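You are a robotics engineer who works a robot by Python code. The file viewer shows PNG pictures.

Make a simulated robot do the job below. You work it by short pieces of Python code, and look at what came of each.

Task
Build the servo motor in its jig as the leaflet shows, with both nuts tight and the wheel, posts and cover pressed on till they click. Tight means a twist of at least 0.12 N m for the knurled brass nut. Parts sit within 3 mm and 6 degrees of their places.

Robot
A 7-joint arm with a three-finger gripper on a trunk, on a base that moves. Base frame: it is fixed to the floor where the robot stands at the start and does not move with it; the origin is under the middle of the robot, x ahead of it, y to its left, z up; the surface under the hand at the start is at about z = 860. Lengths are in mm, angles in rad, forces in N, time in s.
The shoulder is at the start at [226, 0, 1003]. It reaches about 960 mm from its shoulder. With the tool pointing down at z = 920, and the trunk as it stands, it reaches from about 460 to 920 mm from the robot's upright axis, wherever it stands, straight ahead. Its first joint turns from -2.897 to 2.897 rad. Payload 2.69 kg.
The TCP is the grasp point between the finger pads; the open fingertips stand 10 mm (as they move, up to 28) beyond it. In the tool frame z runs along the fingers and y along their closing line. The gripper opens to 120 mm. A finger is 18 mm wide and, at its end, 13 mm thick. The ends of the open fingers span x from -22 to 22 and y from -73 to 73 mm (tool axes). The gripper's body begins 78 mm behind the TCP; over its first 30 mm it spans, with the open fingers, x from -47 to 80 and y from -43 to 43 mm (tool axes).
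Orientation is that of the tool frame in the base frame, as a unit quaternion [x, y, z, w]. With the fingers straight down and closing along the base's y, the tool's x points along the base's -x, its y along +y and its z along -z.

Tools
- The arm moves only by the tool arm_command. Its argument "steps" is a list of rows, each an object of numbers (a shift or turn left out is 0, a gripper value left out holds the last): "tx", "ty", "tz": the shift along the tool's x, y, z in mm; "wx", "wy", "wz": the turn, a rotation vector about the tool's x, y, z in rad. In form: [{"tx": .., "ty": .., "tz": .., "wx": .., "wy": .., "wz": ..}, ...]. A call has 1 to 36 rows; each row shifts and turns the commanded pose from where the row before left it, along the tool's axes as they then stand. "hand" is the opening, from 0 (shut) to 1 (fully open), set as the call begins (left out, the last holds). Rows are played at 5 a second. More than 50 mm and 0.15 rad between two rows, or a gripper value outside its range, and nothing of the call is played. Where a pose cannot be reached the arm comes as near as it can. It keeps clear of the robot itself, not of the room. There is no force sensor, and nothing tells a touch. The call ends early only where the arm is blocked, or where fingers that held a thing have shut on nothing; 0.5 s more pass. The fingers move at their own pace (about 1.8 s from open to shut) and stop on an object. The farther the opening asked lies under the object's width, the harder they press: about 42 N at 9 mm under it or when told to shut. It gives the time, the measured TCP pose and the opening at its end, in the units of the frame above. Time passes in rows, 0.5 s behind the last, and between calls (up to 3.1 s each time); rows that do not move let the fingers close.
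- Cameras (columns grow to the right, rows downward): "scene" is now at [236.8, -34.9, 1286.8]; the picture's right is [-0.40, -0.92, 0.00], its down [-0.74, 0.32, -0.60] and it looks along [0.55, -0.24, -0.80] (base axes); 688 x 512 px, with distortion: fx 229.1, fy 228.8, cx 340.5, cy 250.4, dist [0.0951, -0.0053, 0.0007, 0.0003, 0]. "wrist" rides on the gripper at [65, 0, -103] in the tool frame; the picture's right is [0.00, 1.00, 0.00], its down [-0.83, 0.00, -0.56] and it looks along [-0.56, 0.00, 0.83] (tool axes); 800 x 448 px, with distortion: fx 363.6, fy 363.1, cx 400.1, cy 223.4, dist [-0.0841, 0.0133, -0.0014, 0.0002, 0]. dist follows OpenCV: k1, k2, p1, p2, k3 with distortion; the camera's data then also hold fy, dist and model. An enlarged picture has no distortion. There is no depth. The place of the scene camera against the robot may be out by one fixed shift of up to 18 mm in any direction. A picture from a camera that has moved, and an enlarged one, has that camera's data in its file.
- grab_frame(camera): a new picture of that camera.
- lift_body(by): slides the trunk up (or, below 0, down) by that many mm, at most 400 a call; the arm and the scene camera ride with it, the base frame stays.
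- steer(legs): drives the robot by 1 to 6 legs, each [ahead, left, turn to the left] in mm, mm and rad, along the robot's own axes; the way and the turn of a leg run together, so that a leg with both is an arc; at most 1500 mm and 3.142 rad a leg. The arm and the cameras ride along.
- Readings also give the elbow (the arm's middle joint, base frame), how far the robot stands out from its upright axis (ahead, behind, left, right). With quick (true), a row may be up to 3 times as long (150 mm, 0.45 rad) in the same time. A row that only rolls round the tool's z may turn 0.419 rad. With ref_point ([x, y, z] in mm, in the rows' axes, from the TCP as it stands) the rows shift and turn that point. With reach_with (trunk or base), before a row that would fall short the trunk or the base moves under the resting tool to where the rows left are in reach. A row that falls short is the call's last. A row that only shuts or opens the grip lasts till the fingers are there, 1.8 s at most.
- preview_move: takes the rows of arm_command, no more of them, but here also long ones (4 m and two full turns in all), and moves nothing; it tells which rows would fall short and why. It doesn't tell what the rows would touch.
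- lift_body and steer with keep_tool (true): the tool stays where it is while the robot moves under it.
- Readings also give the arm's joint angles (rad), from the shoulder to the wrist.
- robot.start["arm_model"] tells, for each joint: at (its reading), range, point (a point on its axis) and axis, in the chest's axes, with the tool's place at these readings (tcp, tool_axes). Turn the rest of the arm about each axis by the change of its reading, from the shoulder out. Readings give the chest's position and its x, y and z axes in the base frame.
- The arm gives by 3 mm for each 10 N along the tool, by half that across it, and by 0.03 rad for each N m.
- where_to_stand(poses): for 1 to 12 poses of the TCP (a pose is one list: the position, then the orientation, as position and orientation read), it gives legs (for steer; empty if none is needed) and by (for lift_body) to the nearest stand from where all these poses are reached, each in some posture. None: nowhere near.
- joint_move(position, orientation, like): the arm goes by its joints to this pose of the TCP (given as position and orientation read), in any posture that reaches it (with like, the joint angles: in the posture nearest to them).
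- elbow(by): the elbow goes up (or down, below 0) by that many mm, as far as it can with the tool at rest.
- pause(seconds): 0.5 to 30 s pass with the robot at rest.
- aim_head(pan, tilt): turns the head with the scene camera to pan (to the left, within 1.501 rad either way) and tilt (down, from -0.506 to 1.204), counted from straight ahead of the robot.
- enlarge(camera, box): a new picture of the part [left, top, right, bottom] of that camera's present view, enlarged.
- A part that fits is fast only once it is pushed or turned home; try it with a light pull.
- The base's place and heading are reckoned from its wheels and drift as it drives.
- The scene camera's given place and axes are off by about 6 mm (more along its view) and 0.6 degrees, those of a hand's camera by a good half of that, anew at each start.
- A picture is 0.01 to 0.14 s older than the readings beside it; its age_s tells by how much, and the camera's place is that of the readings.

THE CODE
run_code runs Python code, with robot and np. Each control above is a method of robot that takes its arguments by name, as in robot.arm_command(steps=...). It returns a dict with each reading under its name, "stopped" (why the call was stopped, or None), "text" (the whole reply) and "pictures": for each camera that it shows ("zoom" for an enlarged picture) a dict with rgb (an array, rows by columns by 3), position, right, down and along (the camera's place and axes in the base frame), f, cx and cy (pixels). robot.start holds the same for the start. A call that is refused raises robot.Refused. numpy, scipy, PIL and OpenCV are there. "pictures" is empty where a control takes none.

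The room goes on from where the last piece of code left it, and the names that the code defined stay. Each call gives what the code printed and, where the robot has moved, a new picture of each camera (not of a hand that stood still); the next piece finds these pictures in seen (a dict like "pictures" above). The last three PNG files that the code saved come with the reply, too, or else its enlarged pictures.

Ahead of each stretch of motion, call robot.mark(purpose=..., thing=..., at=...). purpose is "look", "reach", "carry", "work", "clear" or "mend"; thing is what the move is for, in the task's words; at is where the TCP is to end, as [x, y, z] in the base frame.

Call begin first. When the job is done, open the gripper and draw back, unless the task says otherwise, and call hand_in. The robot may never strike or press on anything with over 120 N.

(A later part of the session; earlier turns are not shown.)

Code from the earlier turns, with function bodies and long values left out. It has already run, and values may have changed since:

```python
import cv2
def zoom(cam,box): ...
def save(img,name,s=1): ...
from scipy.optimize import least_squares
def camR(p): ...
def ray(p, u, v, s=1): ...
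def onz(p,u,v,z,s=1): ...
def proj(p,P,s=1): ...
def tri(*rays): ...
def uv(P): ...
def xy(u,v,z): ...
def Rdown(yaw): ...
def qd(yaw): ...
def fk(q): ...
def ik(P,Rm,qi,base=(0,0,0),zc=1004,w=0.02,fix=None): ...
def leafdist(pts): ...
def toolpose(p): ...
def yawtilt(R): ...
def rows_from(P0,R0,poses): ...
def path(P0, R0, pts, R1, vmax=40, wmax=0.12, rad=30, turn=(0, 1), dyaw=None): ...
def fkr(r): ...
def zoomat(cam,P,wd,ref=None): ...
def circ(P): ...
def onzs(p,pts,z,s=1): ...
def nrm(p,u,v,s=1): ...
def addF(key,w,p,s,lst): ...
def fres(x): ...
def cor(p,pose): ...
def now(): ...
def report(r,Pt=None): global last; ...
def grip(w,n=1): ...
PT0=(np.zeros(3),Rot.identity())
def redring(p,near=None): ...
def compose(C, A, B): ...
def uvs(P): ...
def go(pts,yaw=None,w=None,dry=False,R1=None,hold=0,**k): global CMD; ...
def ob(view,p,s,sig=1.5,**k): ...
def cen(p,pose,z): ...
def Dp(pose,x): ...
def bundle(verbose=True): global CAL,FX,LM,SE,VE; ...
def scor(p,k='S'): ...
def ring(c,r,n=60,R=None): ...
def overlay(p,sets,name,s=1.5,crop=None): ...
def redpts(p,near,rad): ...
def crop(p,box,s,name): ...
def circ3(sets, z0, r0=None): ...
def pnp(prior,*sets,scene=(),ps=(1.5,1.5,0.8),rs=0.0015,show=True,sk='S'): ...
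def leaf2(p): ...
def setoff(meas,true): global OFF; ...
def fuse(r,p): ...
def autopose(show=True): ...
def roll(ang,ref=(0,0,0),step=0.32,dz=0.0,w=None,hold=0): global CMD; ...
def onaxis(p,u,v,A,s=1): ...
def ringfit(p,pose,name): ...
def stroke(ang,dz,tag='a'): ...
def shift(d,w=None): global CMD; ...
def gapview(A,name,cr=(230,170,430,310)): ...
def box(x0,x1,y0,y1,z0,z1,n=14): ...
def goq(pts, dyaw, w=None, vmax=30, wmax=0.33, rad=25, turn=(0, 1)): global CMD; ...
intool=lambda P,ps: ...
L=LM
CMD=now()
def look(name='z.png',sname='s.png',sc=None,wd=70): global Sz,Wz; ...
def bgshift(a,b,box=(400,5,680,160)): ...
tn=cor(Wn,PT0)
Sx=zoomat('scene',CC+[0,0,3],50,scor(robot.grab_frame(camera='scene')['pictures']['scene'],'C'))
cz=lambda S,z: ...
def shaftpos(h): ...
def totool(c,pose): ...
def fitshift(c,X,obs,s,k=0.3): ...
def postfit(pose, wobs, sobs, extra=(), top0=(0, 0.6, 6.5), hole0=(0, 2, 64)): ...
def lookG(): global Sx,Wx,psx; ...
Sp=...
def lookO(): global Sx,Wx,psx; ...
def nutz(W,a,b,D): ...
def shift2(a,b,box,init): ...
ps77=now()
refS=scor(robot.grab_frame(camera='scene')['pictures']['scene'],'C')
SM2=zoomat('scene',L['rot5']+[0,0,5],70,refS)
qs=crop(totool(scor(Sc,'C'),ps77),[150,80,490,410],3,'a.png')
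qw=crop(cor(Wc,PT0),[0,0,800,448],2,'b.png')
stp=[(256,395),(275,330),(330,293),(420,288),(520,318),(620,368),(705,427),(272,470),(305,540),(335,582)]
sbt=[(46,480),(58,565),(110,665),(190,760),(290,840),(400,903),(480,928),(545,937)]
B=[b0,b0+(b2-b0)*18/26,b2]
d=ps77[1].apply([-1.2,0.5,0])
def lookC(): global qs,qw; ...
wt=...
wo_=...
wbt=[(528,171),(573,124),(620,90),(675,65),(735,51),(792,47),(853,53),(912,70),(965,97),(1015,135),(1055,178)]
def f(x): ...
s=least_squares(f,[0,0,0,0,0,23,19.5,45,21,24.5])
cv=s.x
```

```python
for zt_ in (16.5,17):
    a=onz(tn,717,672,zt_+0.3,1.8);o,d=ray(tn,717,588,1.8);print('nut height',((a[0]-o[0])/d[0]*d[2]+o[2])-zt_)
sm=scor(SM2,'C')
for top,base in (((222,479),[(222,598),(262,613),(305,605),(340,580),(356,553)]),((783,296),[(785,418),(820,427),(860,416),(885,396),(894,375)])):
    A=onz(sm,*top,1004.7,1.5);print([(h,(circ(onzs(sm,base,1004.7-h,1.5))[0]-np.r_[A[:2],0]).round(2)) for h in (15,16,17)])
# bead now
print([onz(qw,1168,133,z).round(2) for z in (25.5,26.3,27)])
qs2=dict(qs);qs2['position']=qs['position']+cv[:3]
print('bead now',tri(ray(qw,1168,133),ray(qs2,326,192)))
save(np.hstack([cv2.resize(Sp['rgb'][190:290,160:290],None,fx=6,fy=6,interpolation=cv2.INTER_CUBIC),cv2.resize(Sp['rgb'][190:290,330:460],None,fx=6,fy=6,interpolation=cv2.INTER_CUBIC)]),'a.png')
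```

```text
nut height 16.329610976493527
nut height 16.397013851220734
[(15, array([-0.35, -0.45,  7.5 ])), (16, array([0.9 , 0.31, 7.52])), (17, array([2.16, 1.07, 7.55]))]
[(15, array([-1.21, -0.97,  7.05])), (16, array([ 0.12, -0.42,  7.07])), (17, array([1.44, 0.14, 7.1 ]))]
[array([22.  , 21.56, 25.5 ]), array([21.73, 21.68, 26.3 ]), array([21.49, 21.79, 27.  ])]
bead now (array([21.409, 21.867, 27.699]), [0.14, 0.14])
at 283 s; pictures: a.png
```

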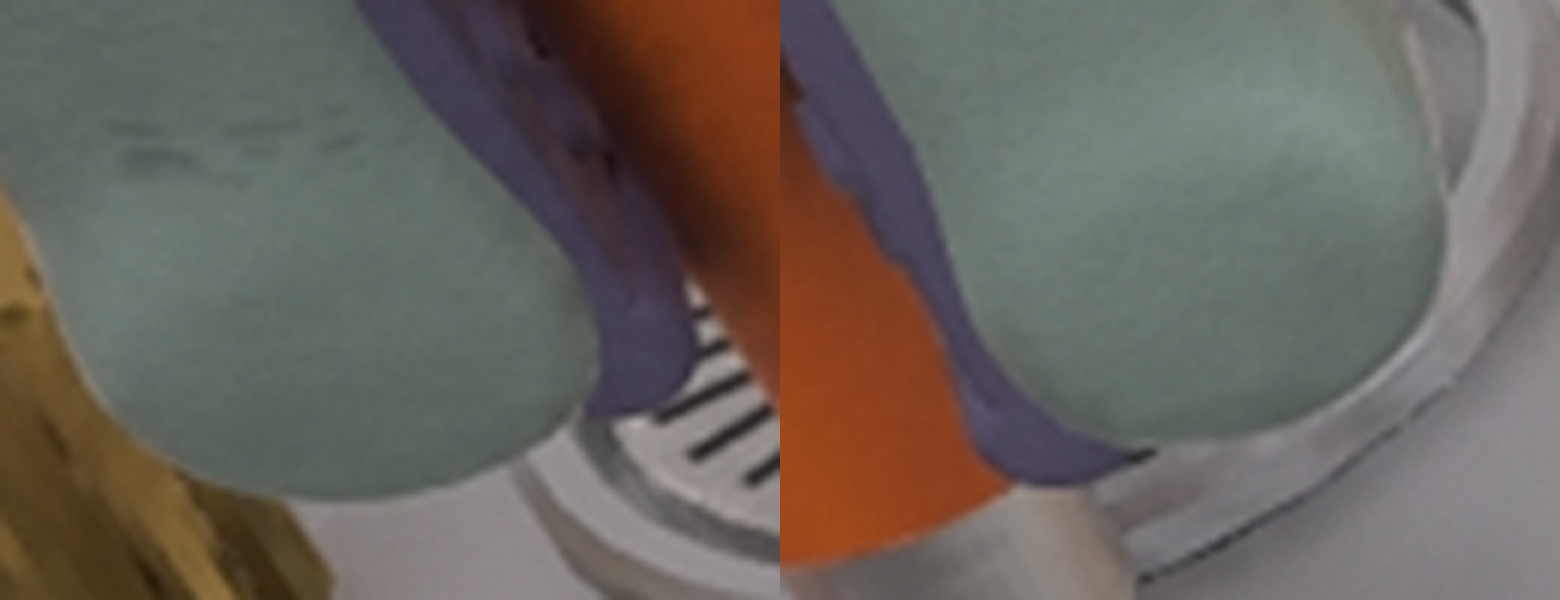

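```python
robot.mark(purpose='reach',thing='cover',at=[223.7,-512.7,904.2])
qw79,qs79=qw,qs
go(CMD[0]+[0,0,1.4],w=47,hold=1)
lookC()
def coverfit(q,z0,r=19.86):
    # top face of the cover: edge from bright face to dark chamfer
    from scipy.ndimage import map_coordinates
    g=cv2.GaussianBlur(q['rgb'].astype(float).mean(2),(0,0),1.5);c=np.array([-0.2,0.4]);z=z0
    for it in range(3):
        pts=[]
        for a in np.radians(np.r_[-125:126:5]):
            rr=np.arange(r-1.3,r+1.0,0.03);X=np.c_[c[0]+rr*np.cos(a),c[1]+rr*np.sin(a),0*rr+z];px=proj(q,X)
            k=np.argmin(np.gradient(map_coordinates(g,[px[:,1],px[:,0]],order=1)));pts.append(px[k])
        s=least_squares(lambda x:np.linalg.norm(onzs(q,pts,x[2])[:,:2]-x[:2],axis=1)-r,[c[0],c[1],z],loss='soft_l1',f_scale=0.05);c=s.x[:2];z=s.x[2]
    return s.x.round(2),np.median(np.abs(s.fun)).round(3)
print(coverfit(qw79,22.4),coverfit(qw,23.5))
```

```text
# 154 t 284.4 stopped None | P [ 223.38 -513.63  904.92] uv [ 408.8 -382.8  904.9] yaw/tilt [-2.805  0.004  0.004] grip 46.3 | err [-0.95  0.83 -1.68]
   fk [ 230.46 -509.49  904.44] [-2.796  0.003  0.003] read-fk [-1.1 -0.6  0.9] cam-fk [ 0.8 -0.6  0.6] q [1.937, 1.799, -1.335, 2.049, -1.255, 1.667, -0.686] trunk 32.0
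(array([-0.42,  0.36, 22.99]), np.float64(0.02)) (array([-0.42,  0.38, 24.79]), np.float64(0.019))
at 284 s; pictures: scene, wrist, a.png, b.png
```

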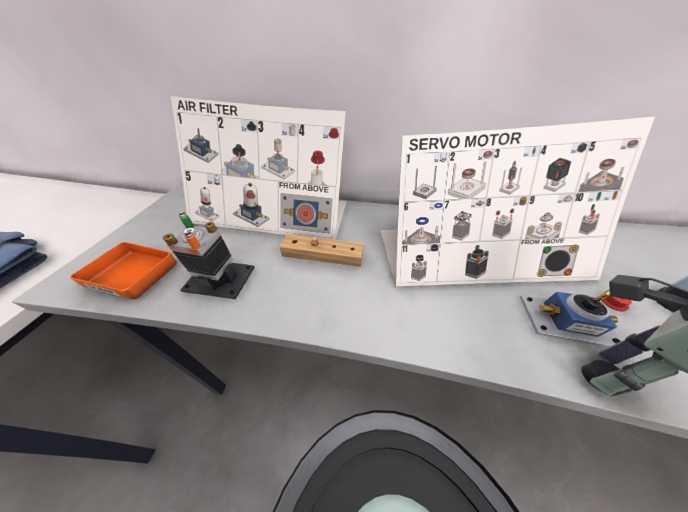

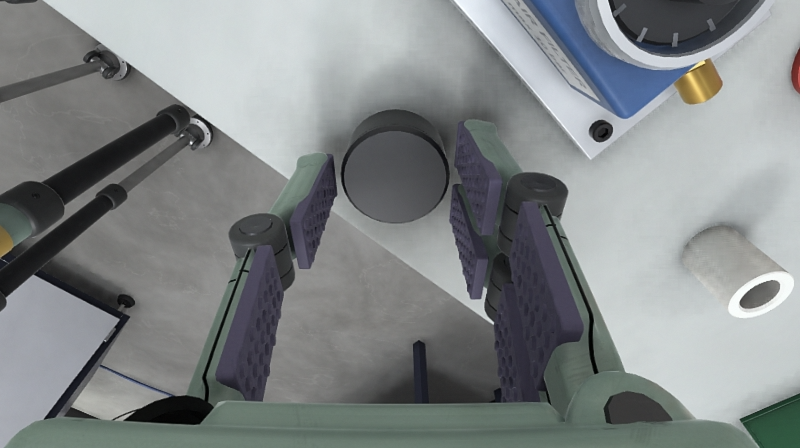

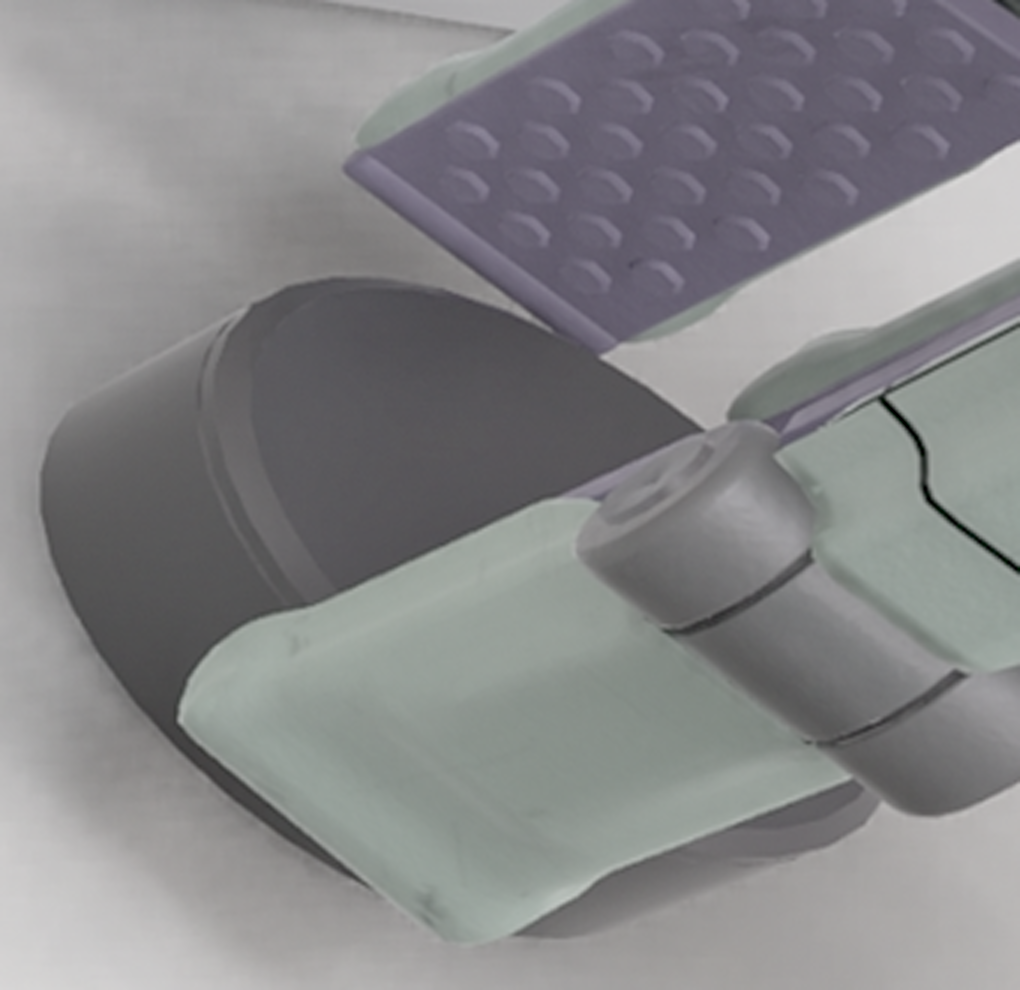

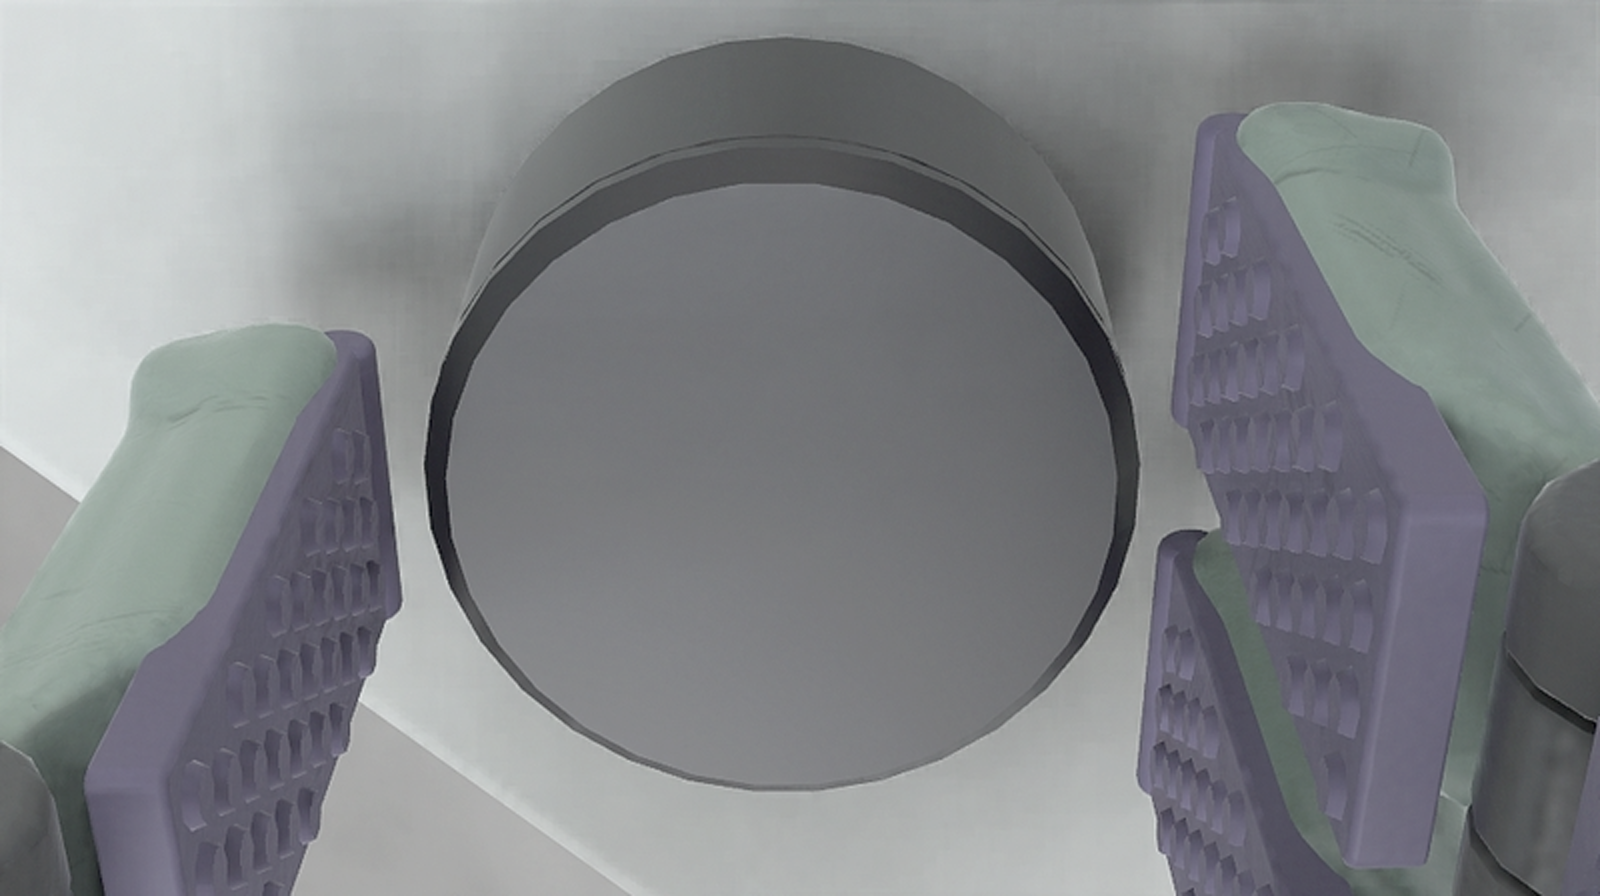

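```python
grip(31)
lookC();qw80=qw;cf80=coverfit(qw,24.8);print(cf80)
```

```text
# 155 t 285.4 stopped None | P [ 223.51 -513.6   904.98] uv [ 408.9 -382.8  905. ] yaw/tilt [-2.805  0.003  0.004] grip 41.3 | err None
   fk [ 230.86 -509.41  904.44] [-2.795  0.003  0.003] read-fk [-1.5 -0.7  1. ] cam-fk [ 0.4 -0.7  0.7] q [1.936, 1.799, -1.335, 2.049, -1.255, 1.667, -0.686] trunk 32.0
(array([-0.4 ,  0.32, 25.17]), np.float64(0.019))
at 285 s; pictures: scene, wrist, a.png, b.png
```

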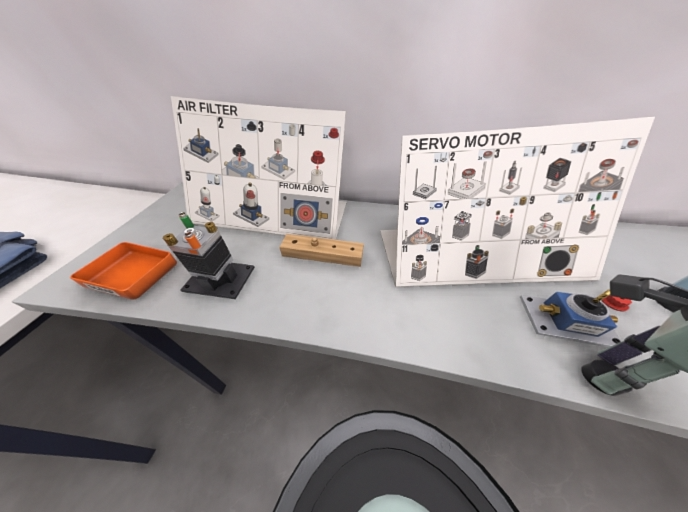

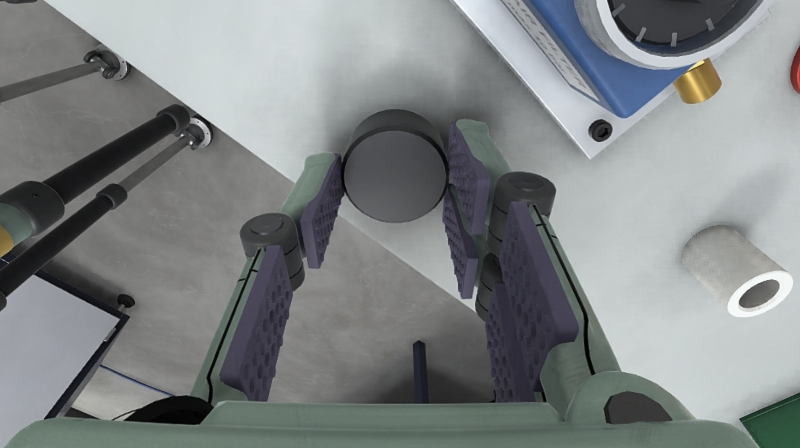

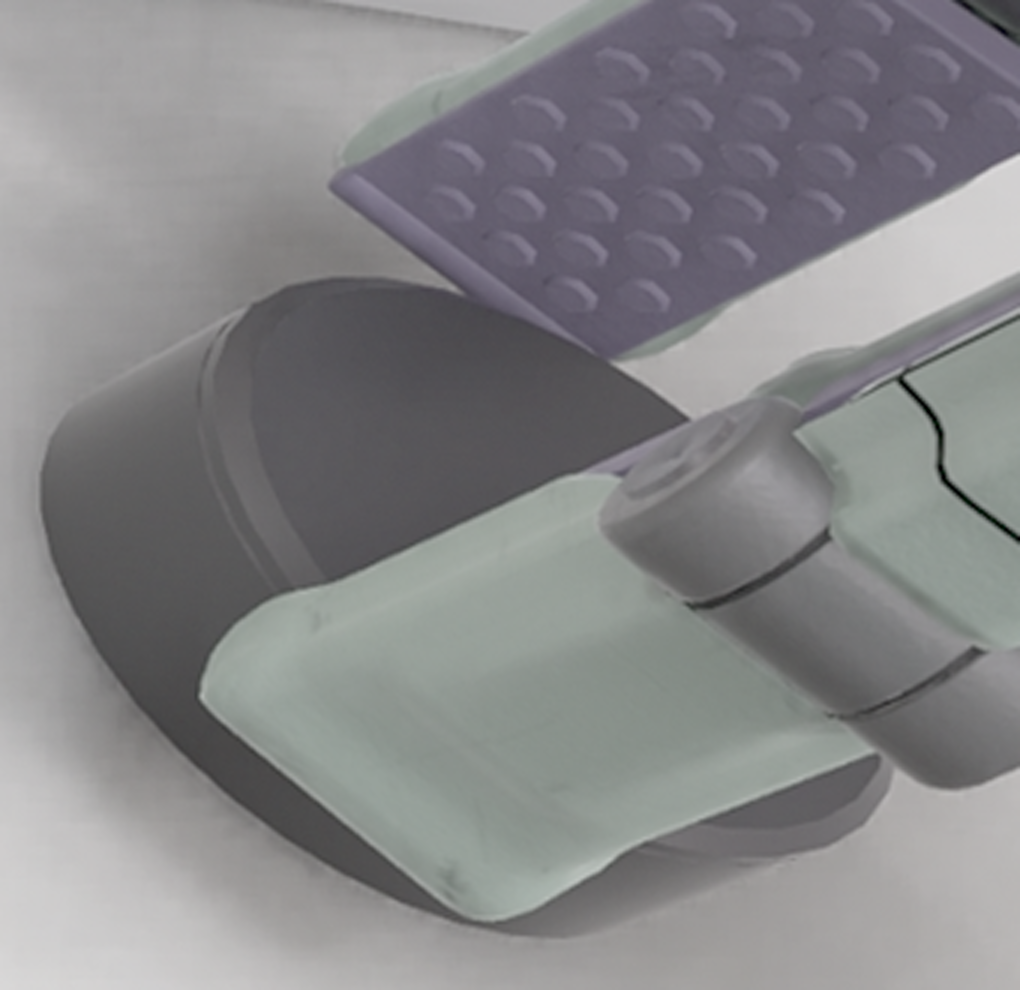

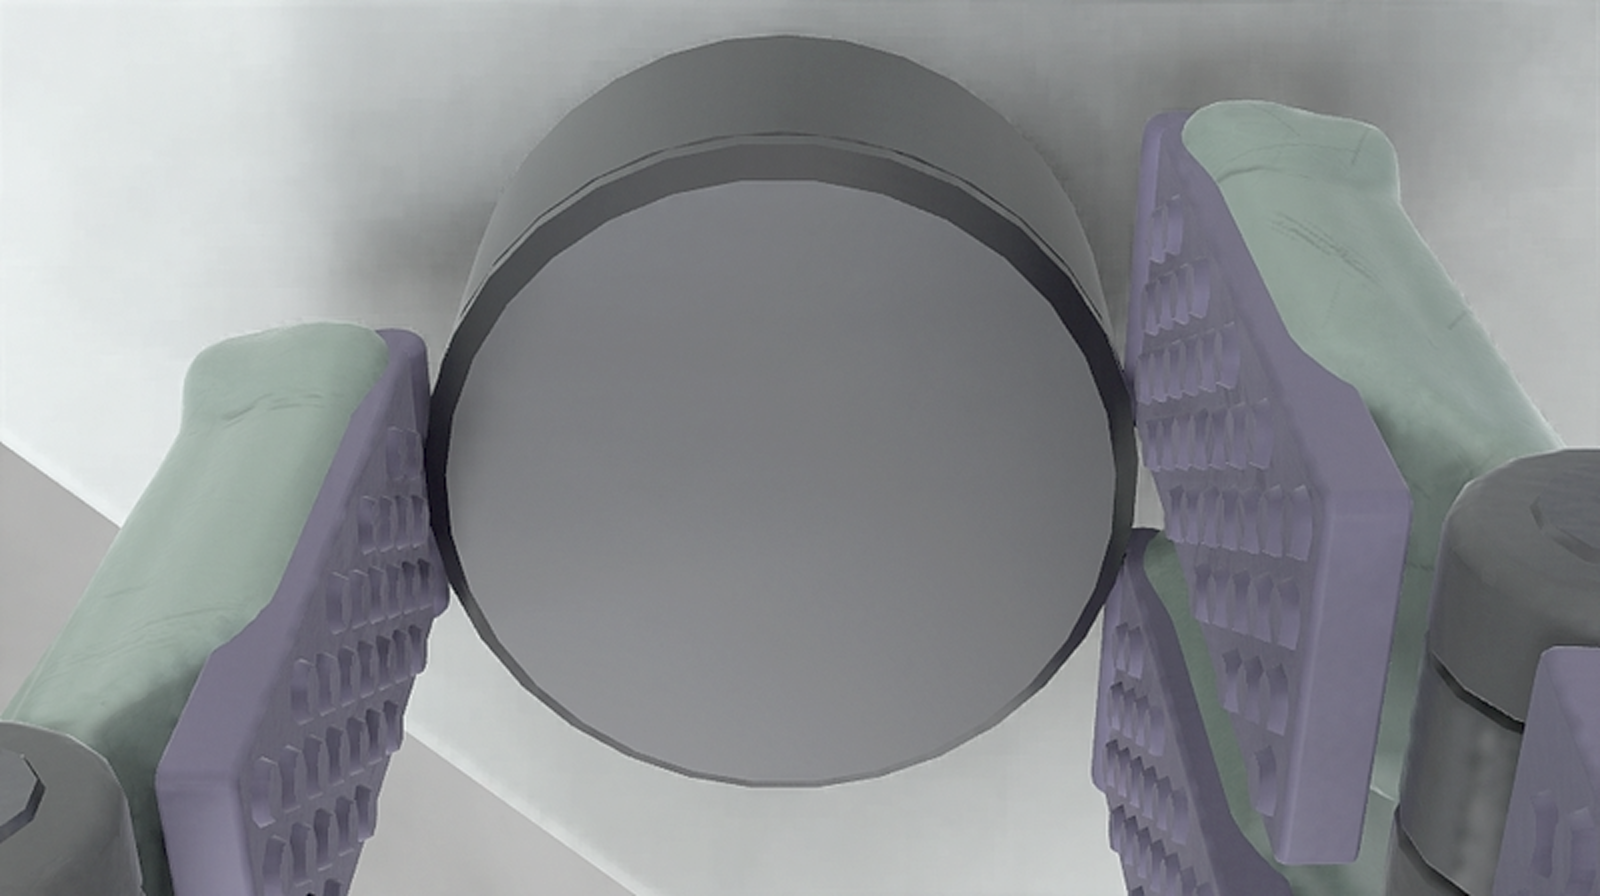

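```python
robot.mark(purpose='carry',thing='cover',at=[561.5,103.5,1035.5])
go(CMD[0]+[0,0,12],vmax=8)
lookC();print(coverfit(qw,25.1),cf80)
```

```text
# 156 t 286.2 stopped None | P [ 223.6  -512.71  916.64] uv [ 408.7 -381.9  916.6] yaw/tilt [-2.804  0.003  0.003] grip 41.3 | err [-0.73  1.76 -1.96]
   fk [ 230.91 -508.69  916.41] [-2.794  0.003  0.002] read-fk [-1.4 -1.1 -0.3] cam-fk [0.5 0.2 1. ] q [1.936, 1.813, -1.312, 2.039, -1.234, 1.682, -0.689] trunk 32.0
(array([-0.4 ,  0.31, 25.2 ]), np.float64(0.019)) (array([-0.4 ,  0.32, 25.17]), np.float64(0.019))
at 286 s; pictures: scene, wrist, a.png, b.png
```

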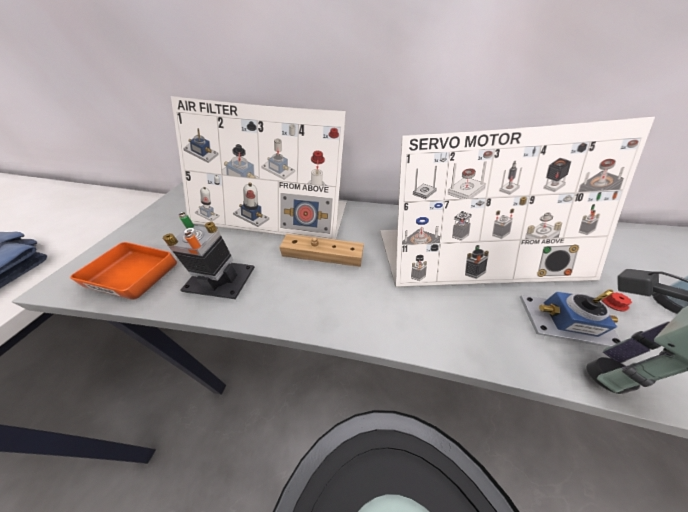

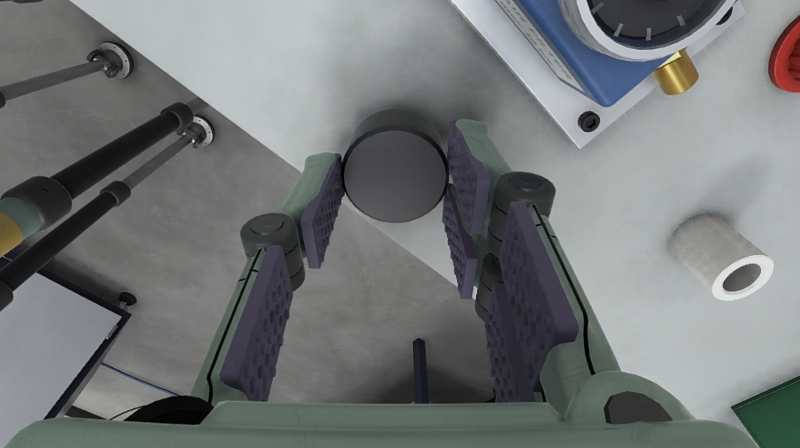

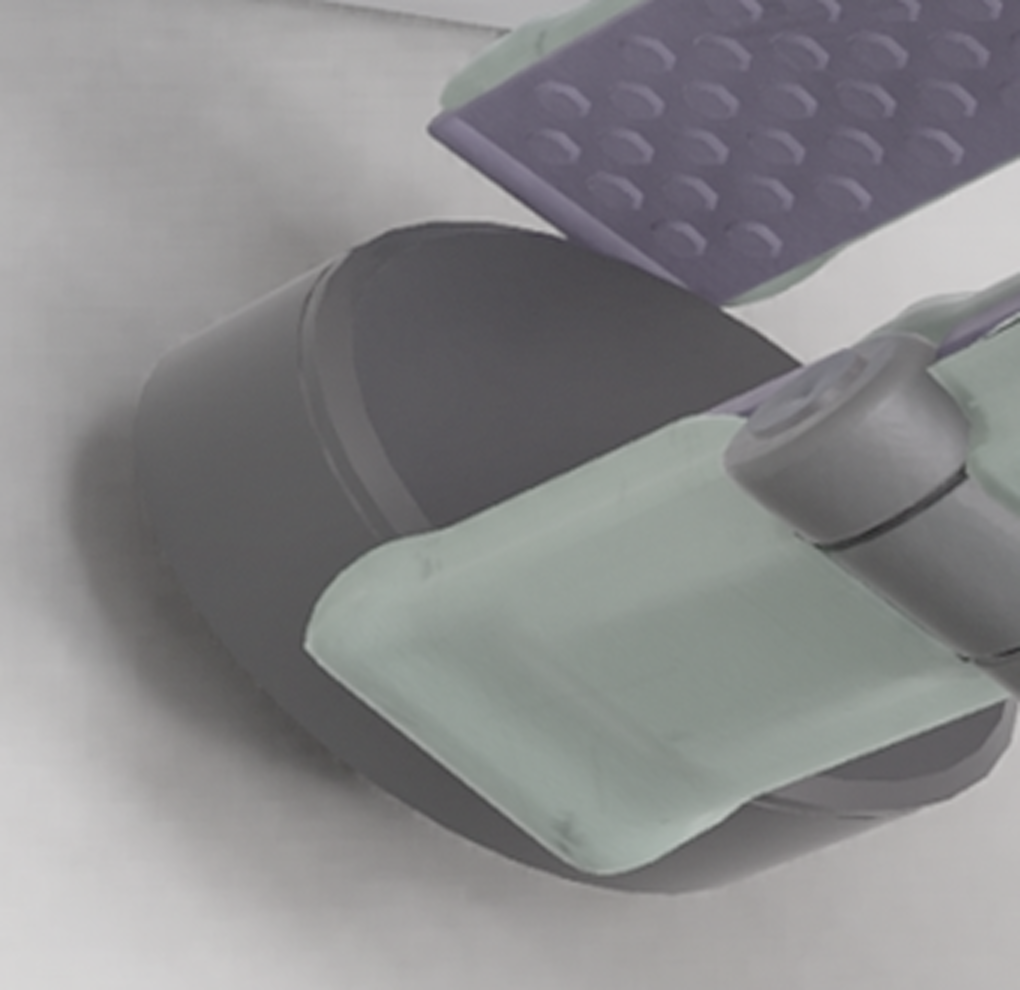

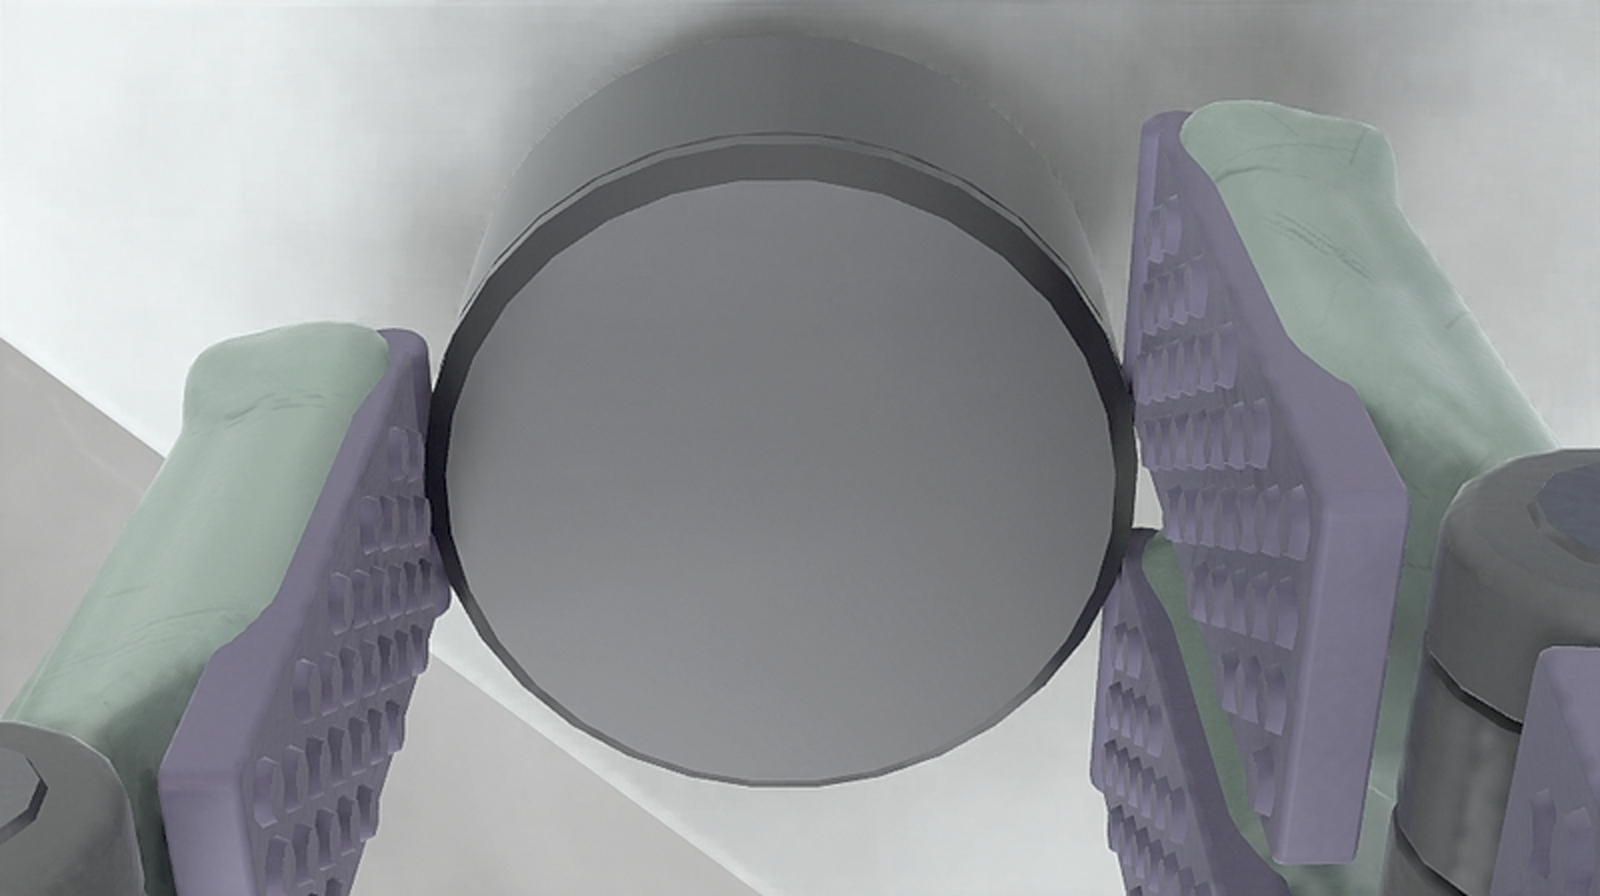

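```python
r=go([[228,-510,1000],xy(462,0,1085),[561.7,104.0,1104],[561.7,104.0,1060]],yaw=-2.805,vmax=32,rad=30)
ps81=now()
def lookV():
    global Wx,Sx,psx,qw
    psx=now();Wx=zoom('wrist',[238,45,558,224]);save((255*(Wx['rgb']/255.0)**0.8).astype(np.uint8),'z.png',2)
    Sx=zoomat('scene',L['rot5']+[0,0,12],76,refS);save((255*(Sx['rgb']/255.0)**0.8).astype(np.uint8),'s.png',2)
    Wc=zoom('wrist',[278,105,518,239]);Wc['rgb']=(255*(Wc['rgb']/255.0)**0.7).astype(np.uint8)
    qw=dict(cor(Wc,PT0));qw['rgb']=cv2.resize(Wc['rgb'],None,fx=2,fy=2,interpolation=cv2.INTER_CUBIC);qw['f']*=2;qw['cx']=qw['cx']*2+0.5;qw['cy']=qw['cy']*2+0.5
    print('cover',coverfit(qw,25.1))
lookV();W81,S81=Wx,Sx
```

```text
# 157 t 292.2 stopped None | P [ 561.96  104.54 1059.48] uv [ 474.4  318.9 1059.5] yaw/tilt [-2.806  0.003  0.004] grip 41.3 | err [ 0.26  0.54 -0.52]
   fk [ 561.44  112.53 1059.2 ] [-2.795  0.     0.002] read-fk [ 0.5 -0.3  1.2] cam-fk [-0.2 -0.4 -0.4] q [-0.058, 2.035, -1.227, 1.604, -1.073, 1.859, 0.976] trunk 32.0
cover (array([-0.42,  0.34, 25.27]), np.float64(0.018))
at 292 s; pictures: scene, wrist, z.png, s.png
```

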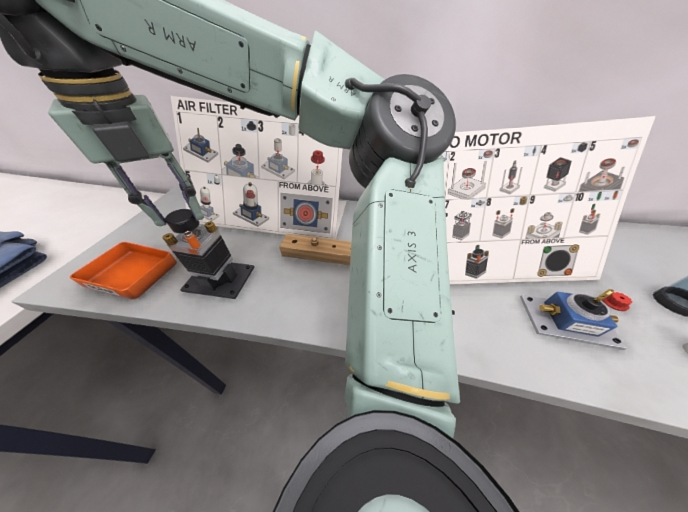

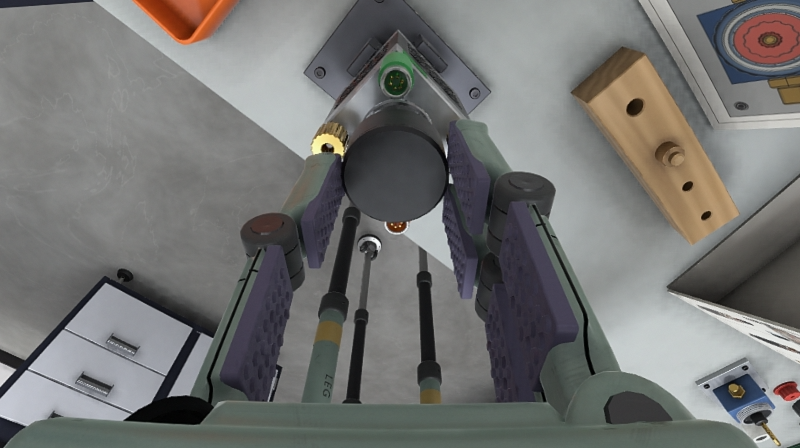

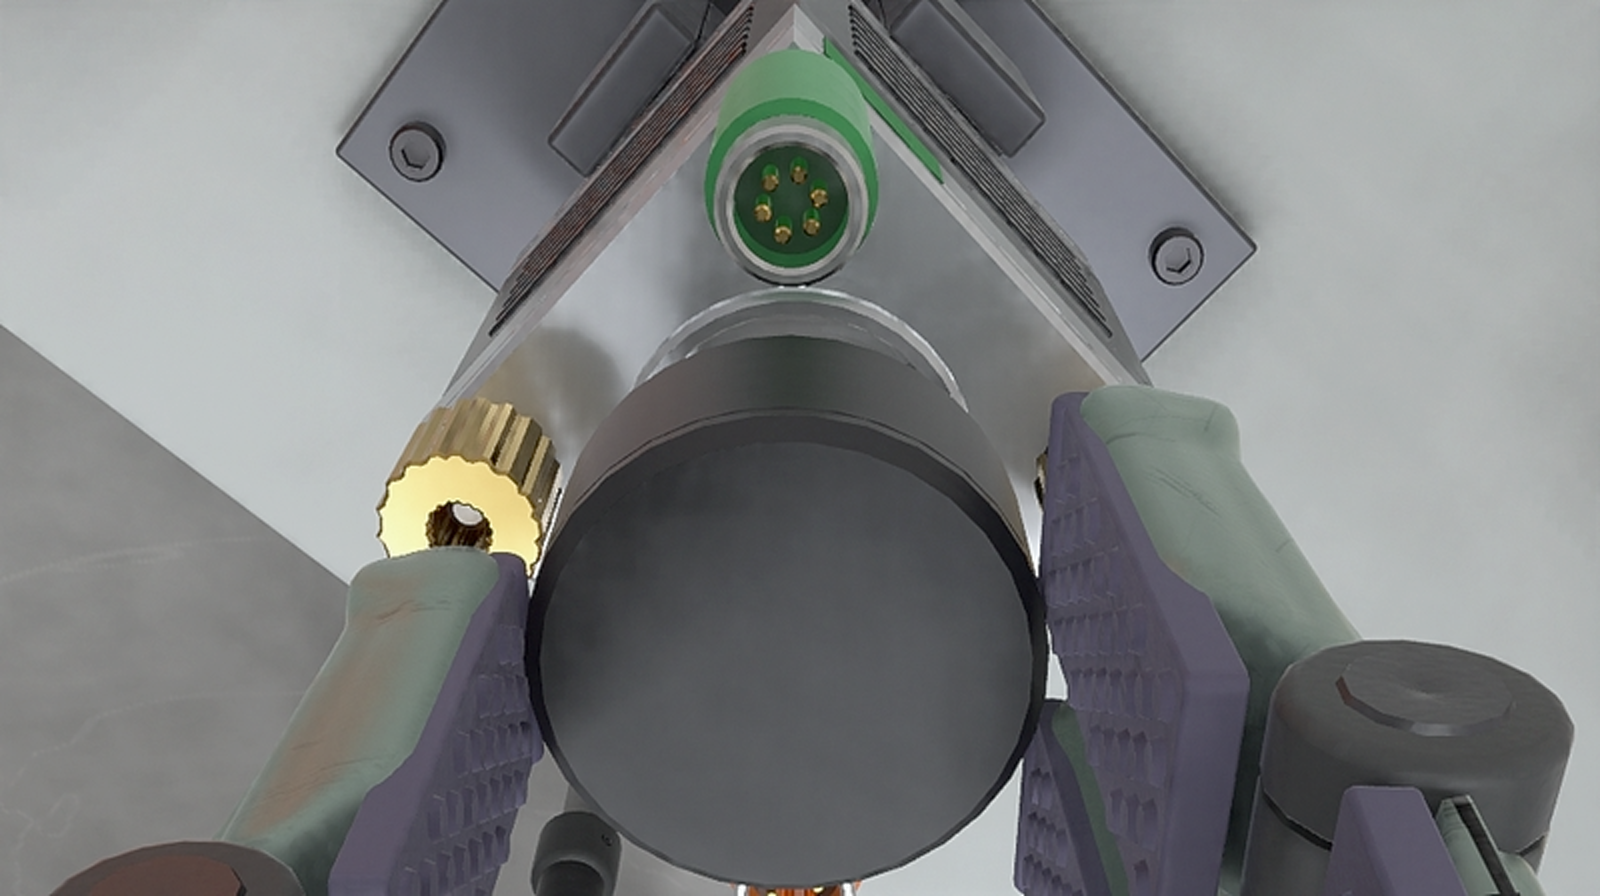

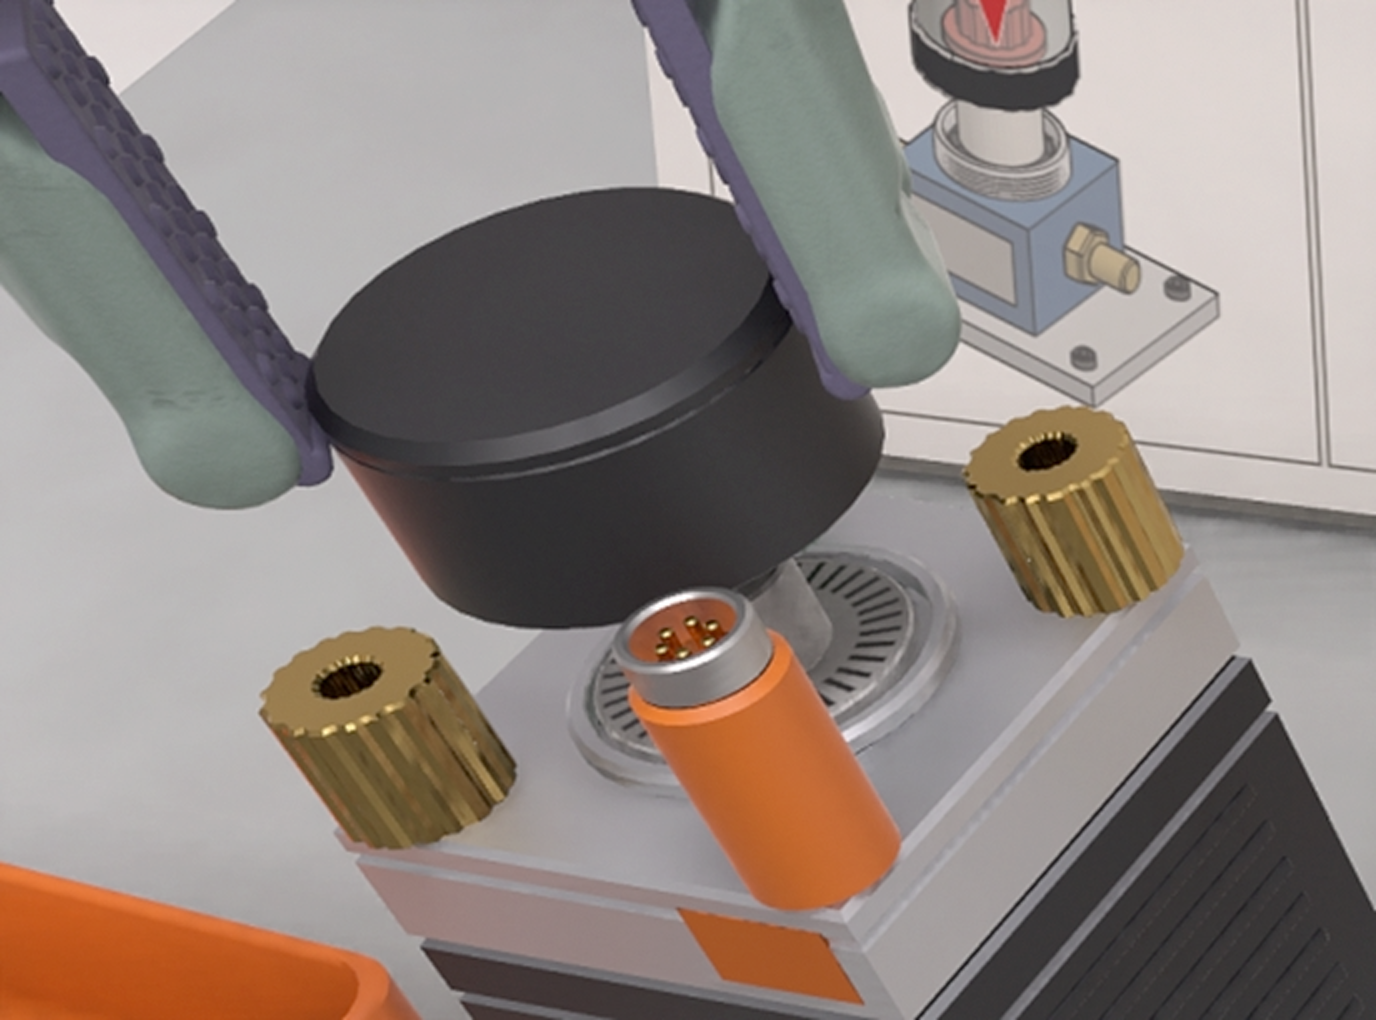

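```python
def postzoom():
    global qo,qg
    ref=cor(robot.grab_frame(camera='wrist')['pictures']['wrist'],psx)
    a=zoomat('wrist',L['nO']+[0,0,30],134,ref);b=zoomat('wrist',L['nG']+[0,0,30],134,ref)
    qo=crop(cor(a,PT0),[280,104,520,344],3,'a.png');qg=crop(cor(b,PT0),[280,104,520,344],3,'a.png')
    save(np.hstack([qo['rgb'],qg['rgb']]),'a.png');qg['cx']+=720
postzoom()
```

```text
at 292 s; pictures: a.png
```

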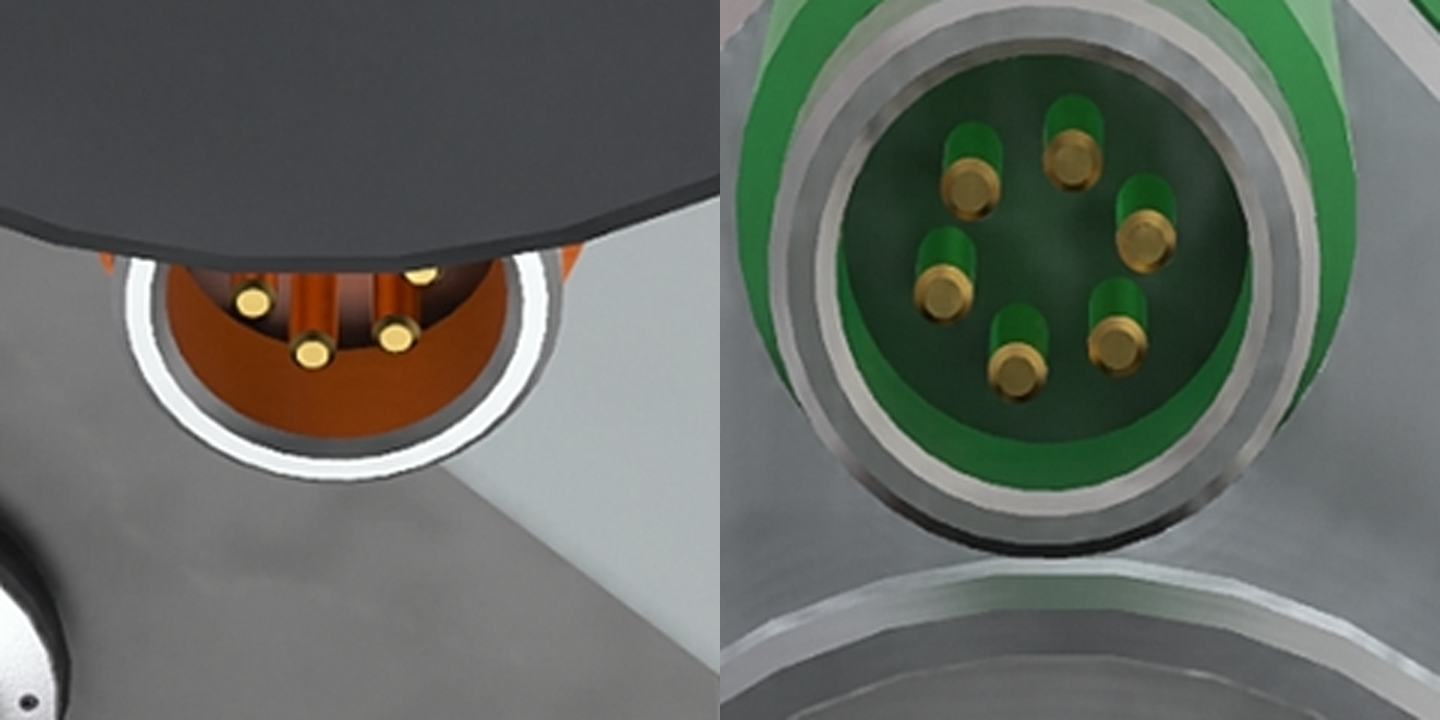

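```python
def capfit(pose,wobs,sobs,m0=(0,0,70)):
    dn=pose[1].inv().apply([0,0,-1.0])
    def parts(x):
        T=x[3:6];ax=np.array([x[6],x[7],1.0]);M=x[8:11];a=x[11];e1=np.array([np.cos(a),np.sin(a),0]);e1-=dn*(e1@dn);e2=np.cross(dn,e1);D=x[12]
        return dict(top=(T,x[13],ax),bot=(T+ax*x[14],x[15],ax),G=(M+e1*D-dn*x[16],x[17],dn),O=(M-e1*D-dn*x[16],x[17],dn),N=(M-e2*x[18]-dn*16,0,dn),F=(M+e2*x[18]-dn*16,0,dn),ring=(M-dn*3,x[19],dn),M=(M,0,dn),Of=(M-e1*D,7,dn),Gf=(M+e1*D,7,dn))
    def f(x):
        pr=parts(x);e=[]
        for obs,sh,sg in((wobs,np.zeros(3),0.07),(sobs,x[:3],0.12)):
            for c,s,kind,pts in obs:
                for u,v in pts:
                    o,d=ray(c,u,v,s);o=o+sh
                    if kind[-1]=='C': e+=list(np.cross(pr[kind[:-1]][0]-o,d)/(0.3 if kind[0] in 'NF' else sg))
                    else: C,r,n=pr[kind];Q=o+d*((C-o)@n)/(d@n);e.append((np.linalg.norm(Q-C)-r)/sg/1.3)
        e+=list(x[:3]/3)+[(x[12]-32.3)/0.3,(x[14]-22)/0.2,(x[15]-21.2)/0.15,(x[16]-30)/0.2,(x[18]-32.3)/0.4,(x[19]-17.6)/0.1,x[6]/0.02,x[7]/0.02,(x[17]-5.65)/0.1]
        return np.array(e)
    s=least_squares(f,np.r_[0,0,0,-0.2,0.3,24.8,0,0,m0,0,32.3,19.85,22,21.2,30,5.65,32.3,17.6],x_scale='jac',loss='soft_l1',f_scale=2);pr=parts(s.x)
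    print('shift',s.x[:3].round(2),'cover top',s.x[3:6].round(2),'tilt',s.x[6:8].round(3),'motor',s.x[8:11].round(2),'yaw',s.x[11].round(3),'sizes',s.x[12:].round(2),'maxres',np.abs(s.fun).max().round(1),'down',dn.round(3))
    d=pr['M'][0]-pr['bot'][0];print('cap - cover foot: tool',d.round(2),'world',pose[1].apply(d).round(2));return pr,pose[1].apply(d)
tv=cor(W81,PT0);ts=totool(scor(S81,'C'),ps81)
wcov=[(tv,2,'top',[(541,660),(1034,665),(790,441),(788,884),(620,500),(958,502),(632,836),(943,838)]),(tv,2,'bot',[(600,425),(665,367),(745,339),(792,335),(835,339),(918,371),(982,430)])]
wo=wcov+[(qg,1,'G',[(783,270),(1303,275),(1045,7),(1043,545)]),(qo,1,'O',[(125,300),(548,295),(337,481),(187,425),(487,423)]),(tv,2,'NC',[(459,531)]),(tv,2,'Gf',[(793,48),(745,68),(843,70)]),(qg,1,'ring',[(1050,575),(760,665),(1400,690)])]
so=[(ts,2,'OC',[(682,630)]),(ts,2,'NC',[(351,681)]),(ts,2,'FC',[(1047,453)]),(ts,2,'top',[(315,375),(345,415),(420,438),(520,432),(620,399),(720,343),(772,275),(700,192),(600,188),(500,210),(400,262)]),(ts,2,'bot',[(440,594),(490,620),(560,629),(610,624),(770,566),(840,510),(884,440)]),(ts,2,'Of',[(760,898),(800,910),(850,898),(890,868),(901,843)])]
prC,dC=capfit(ps81,wo,so)
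```

```text
shift [-0.64 -0.48 -1.64] cover top [ 0.62  0.45 23.22] tilt [-0.001  0.002] motor [ 0.41  0.8  70.42] yaw -0.002 sizes [32.16 19.64 21.85 21.01 30.34  5.63 32.17 18.12] maxres 5.6 down [-0.003  0.003  1.   ]
cap - cover foot: tool [-0.17  0.3  25.35] world [ -0.    -0.25 -25.35]
at 292 s; pictures: none, as the robot has not moved
```

```python
go(CMD[0]+[0,-0.25,-20.0],vmax=7)
lookV();W82,S82,ps82=Wx,Sx,psx
postzoom()
```

```text
# 158 t 293.3 stopped None | P [ 561.12  104.   1039.62] uv [ 473.8  318.1 1039.6] yaw/tilt [-2.804  0.004  0.002] grip 41.3 | err [-0.58  0.25 -0.38]
   fk [ 560.83  111.84 1039.61] [-2.793  0.002  0.002] read-fk [-0.3 -0.8 -0.1] cam-fk [-0.   0.5  0.1] q [-0.044, 2.011, -1.244, 1.651, -1.091, 1.826, 0.988] trunk 32.0
cover (array([-0.41,  0.33, 25.26]), np.float64(0.018))
at 293 s; pictures: scene, wrist, z.png, s.png, a.png
```

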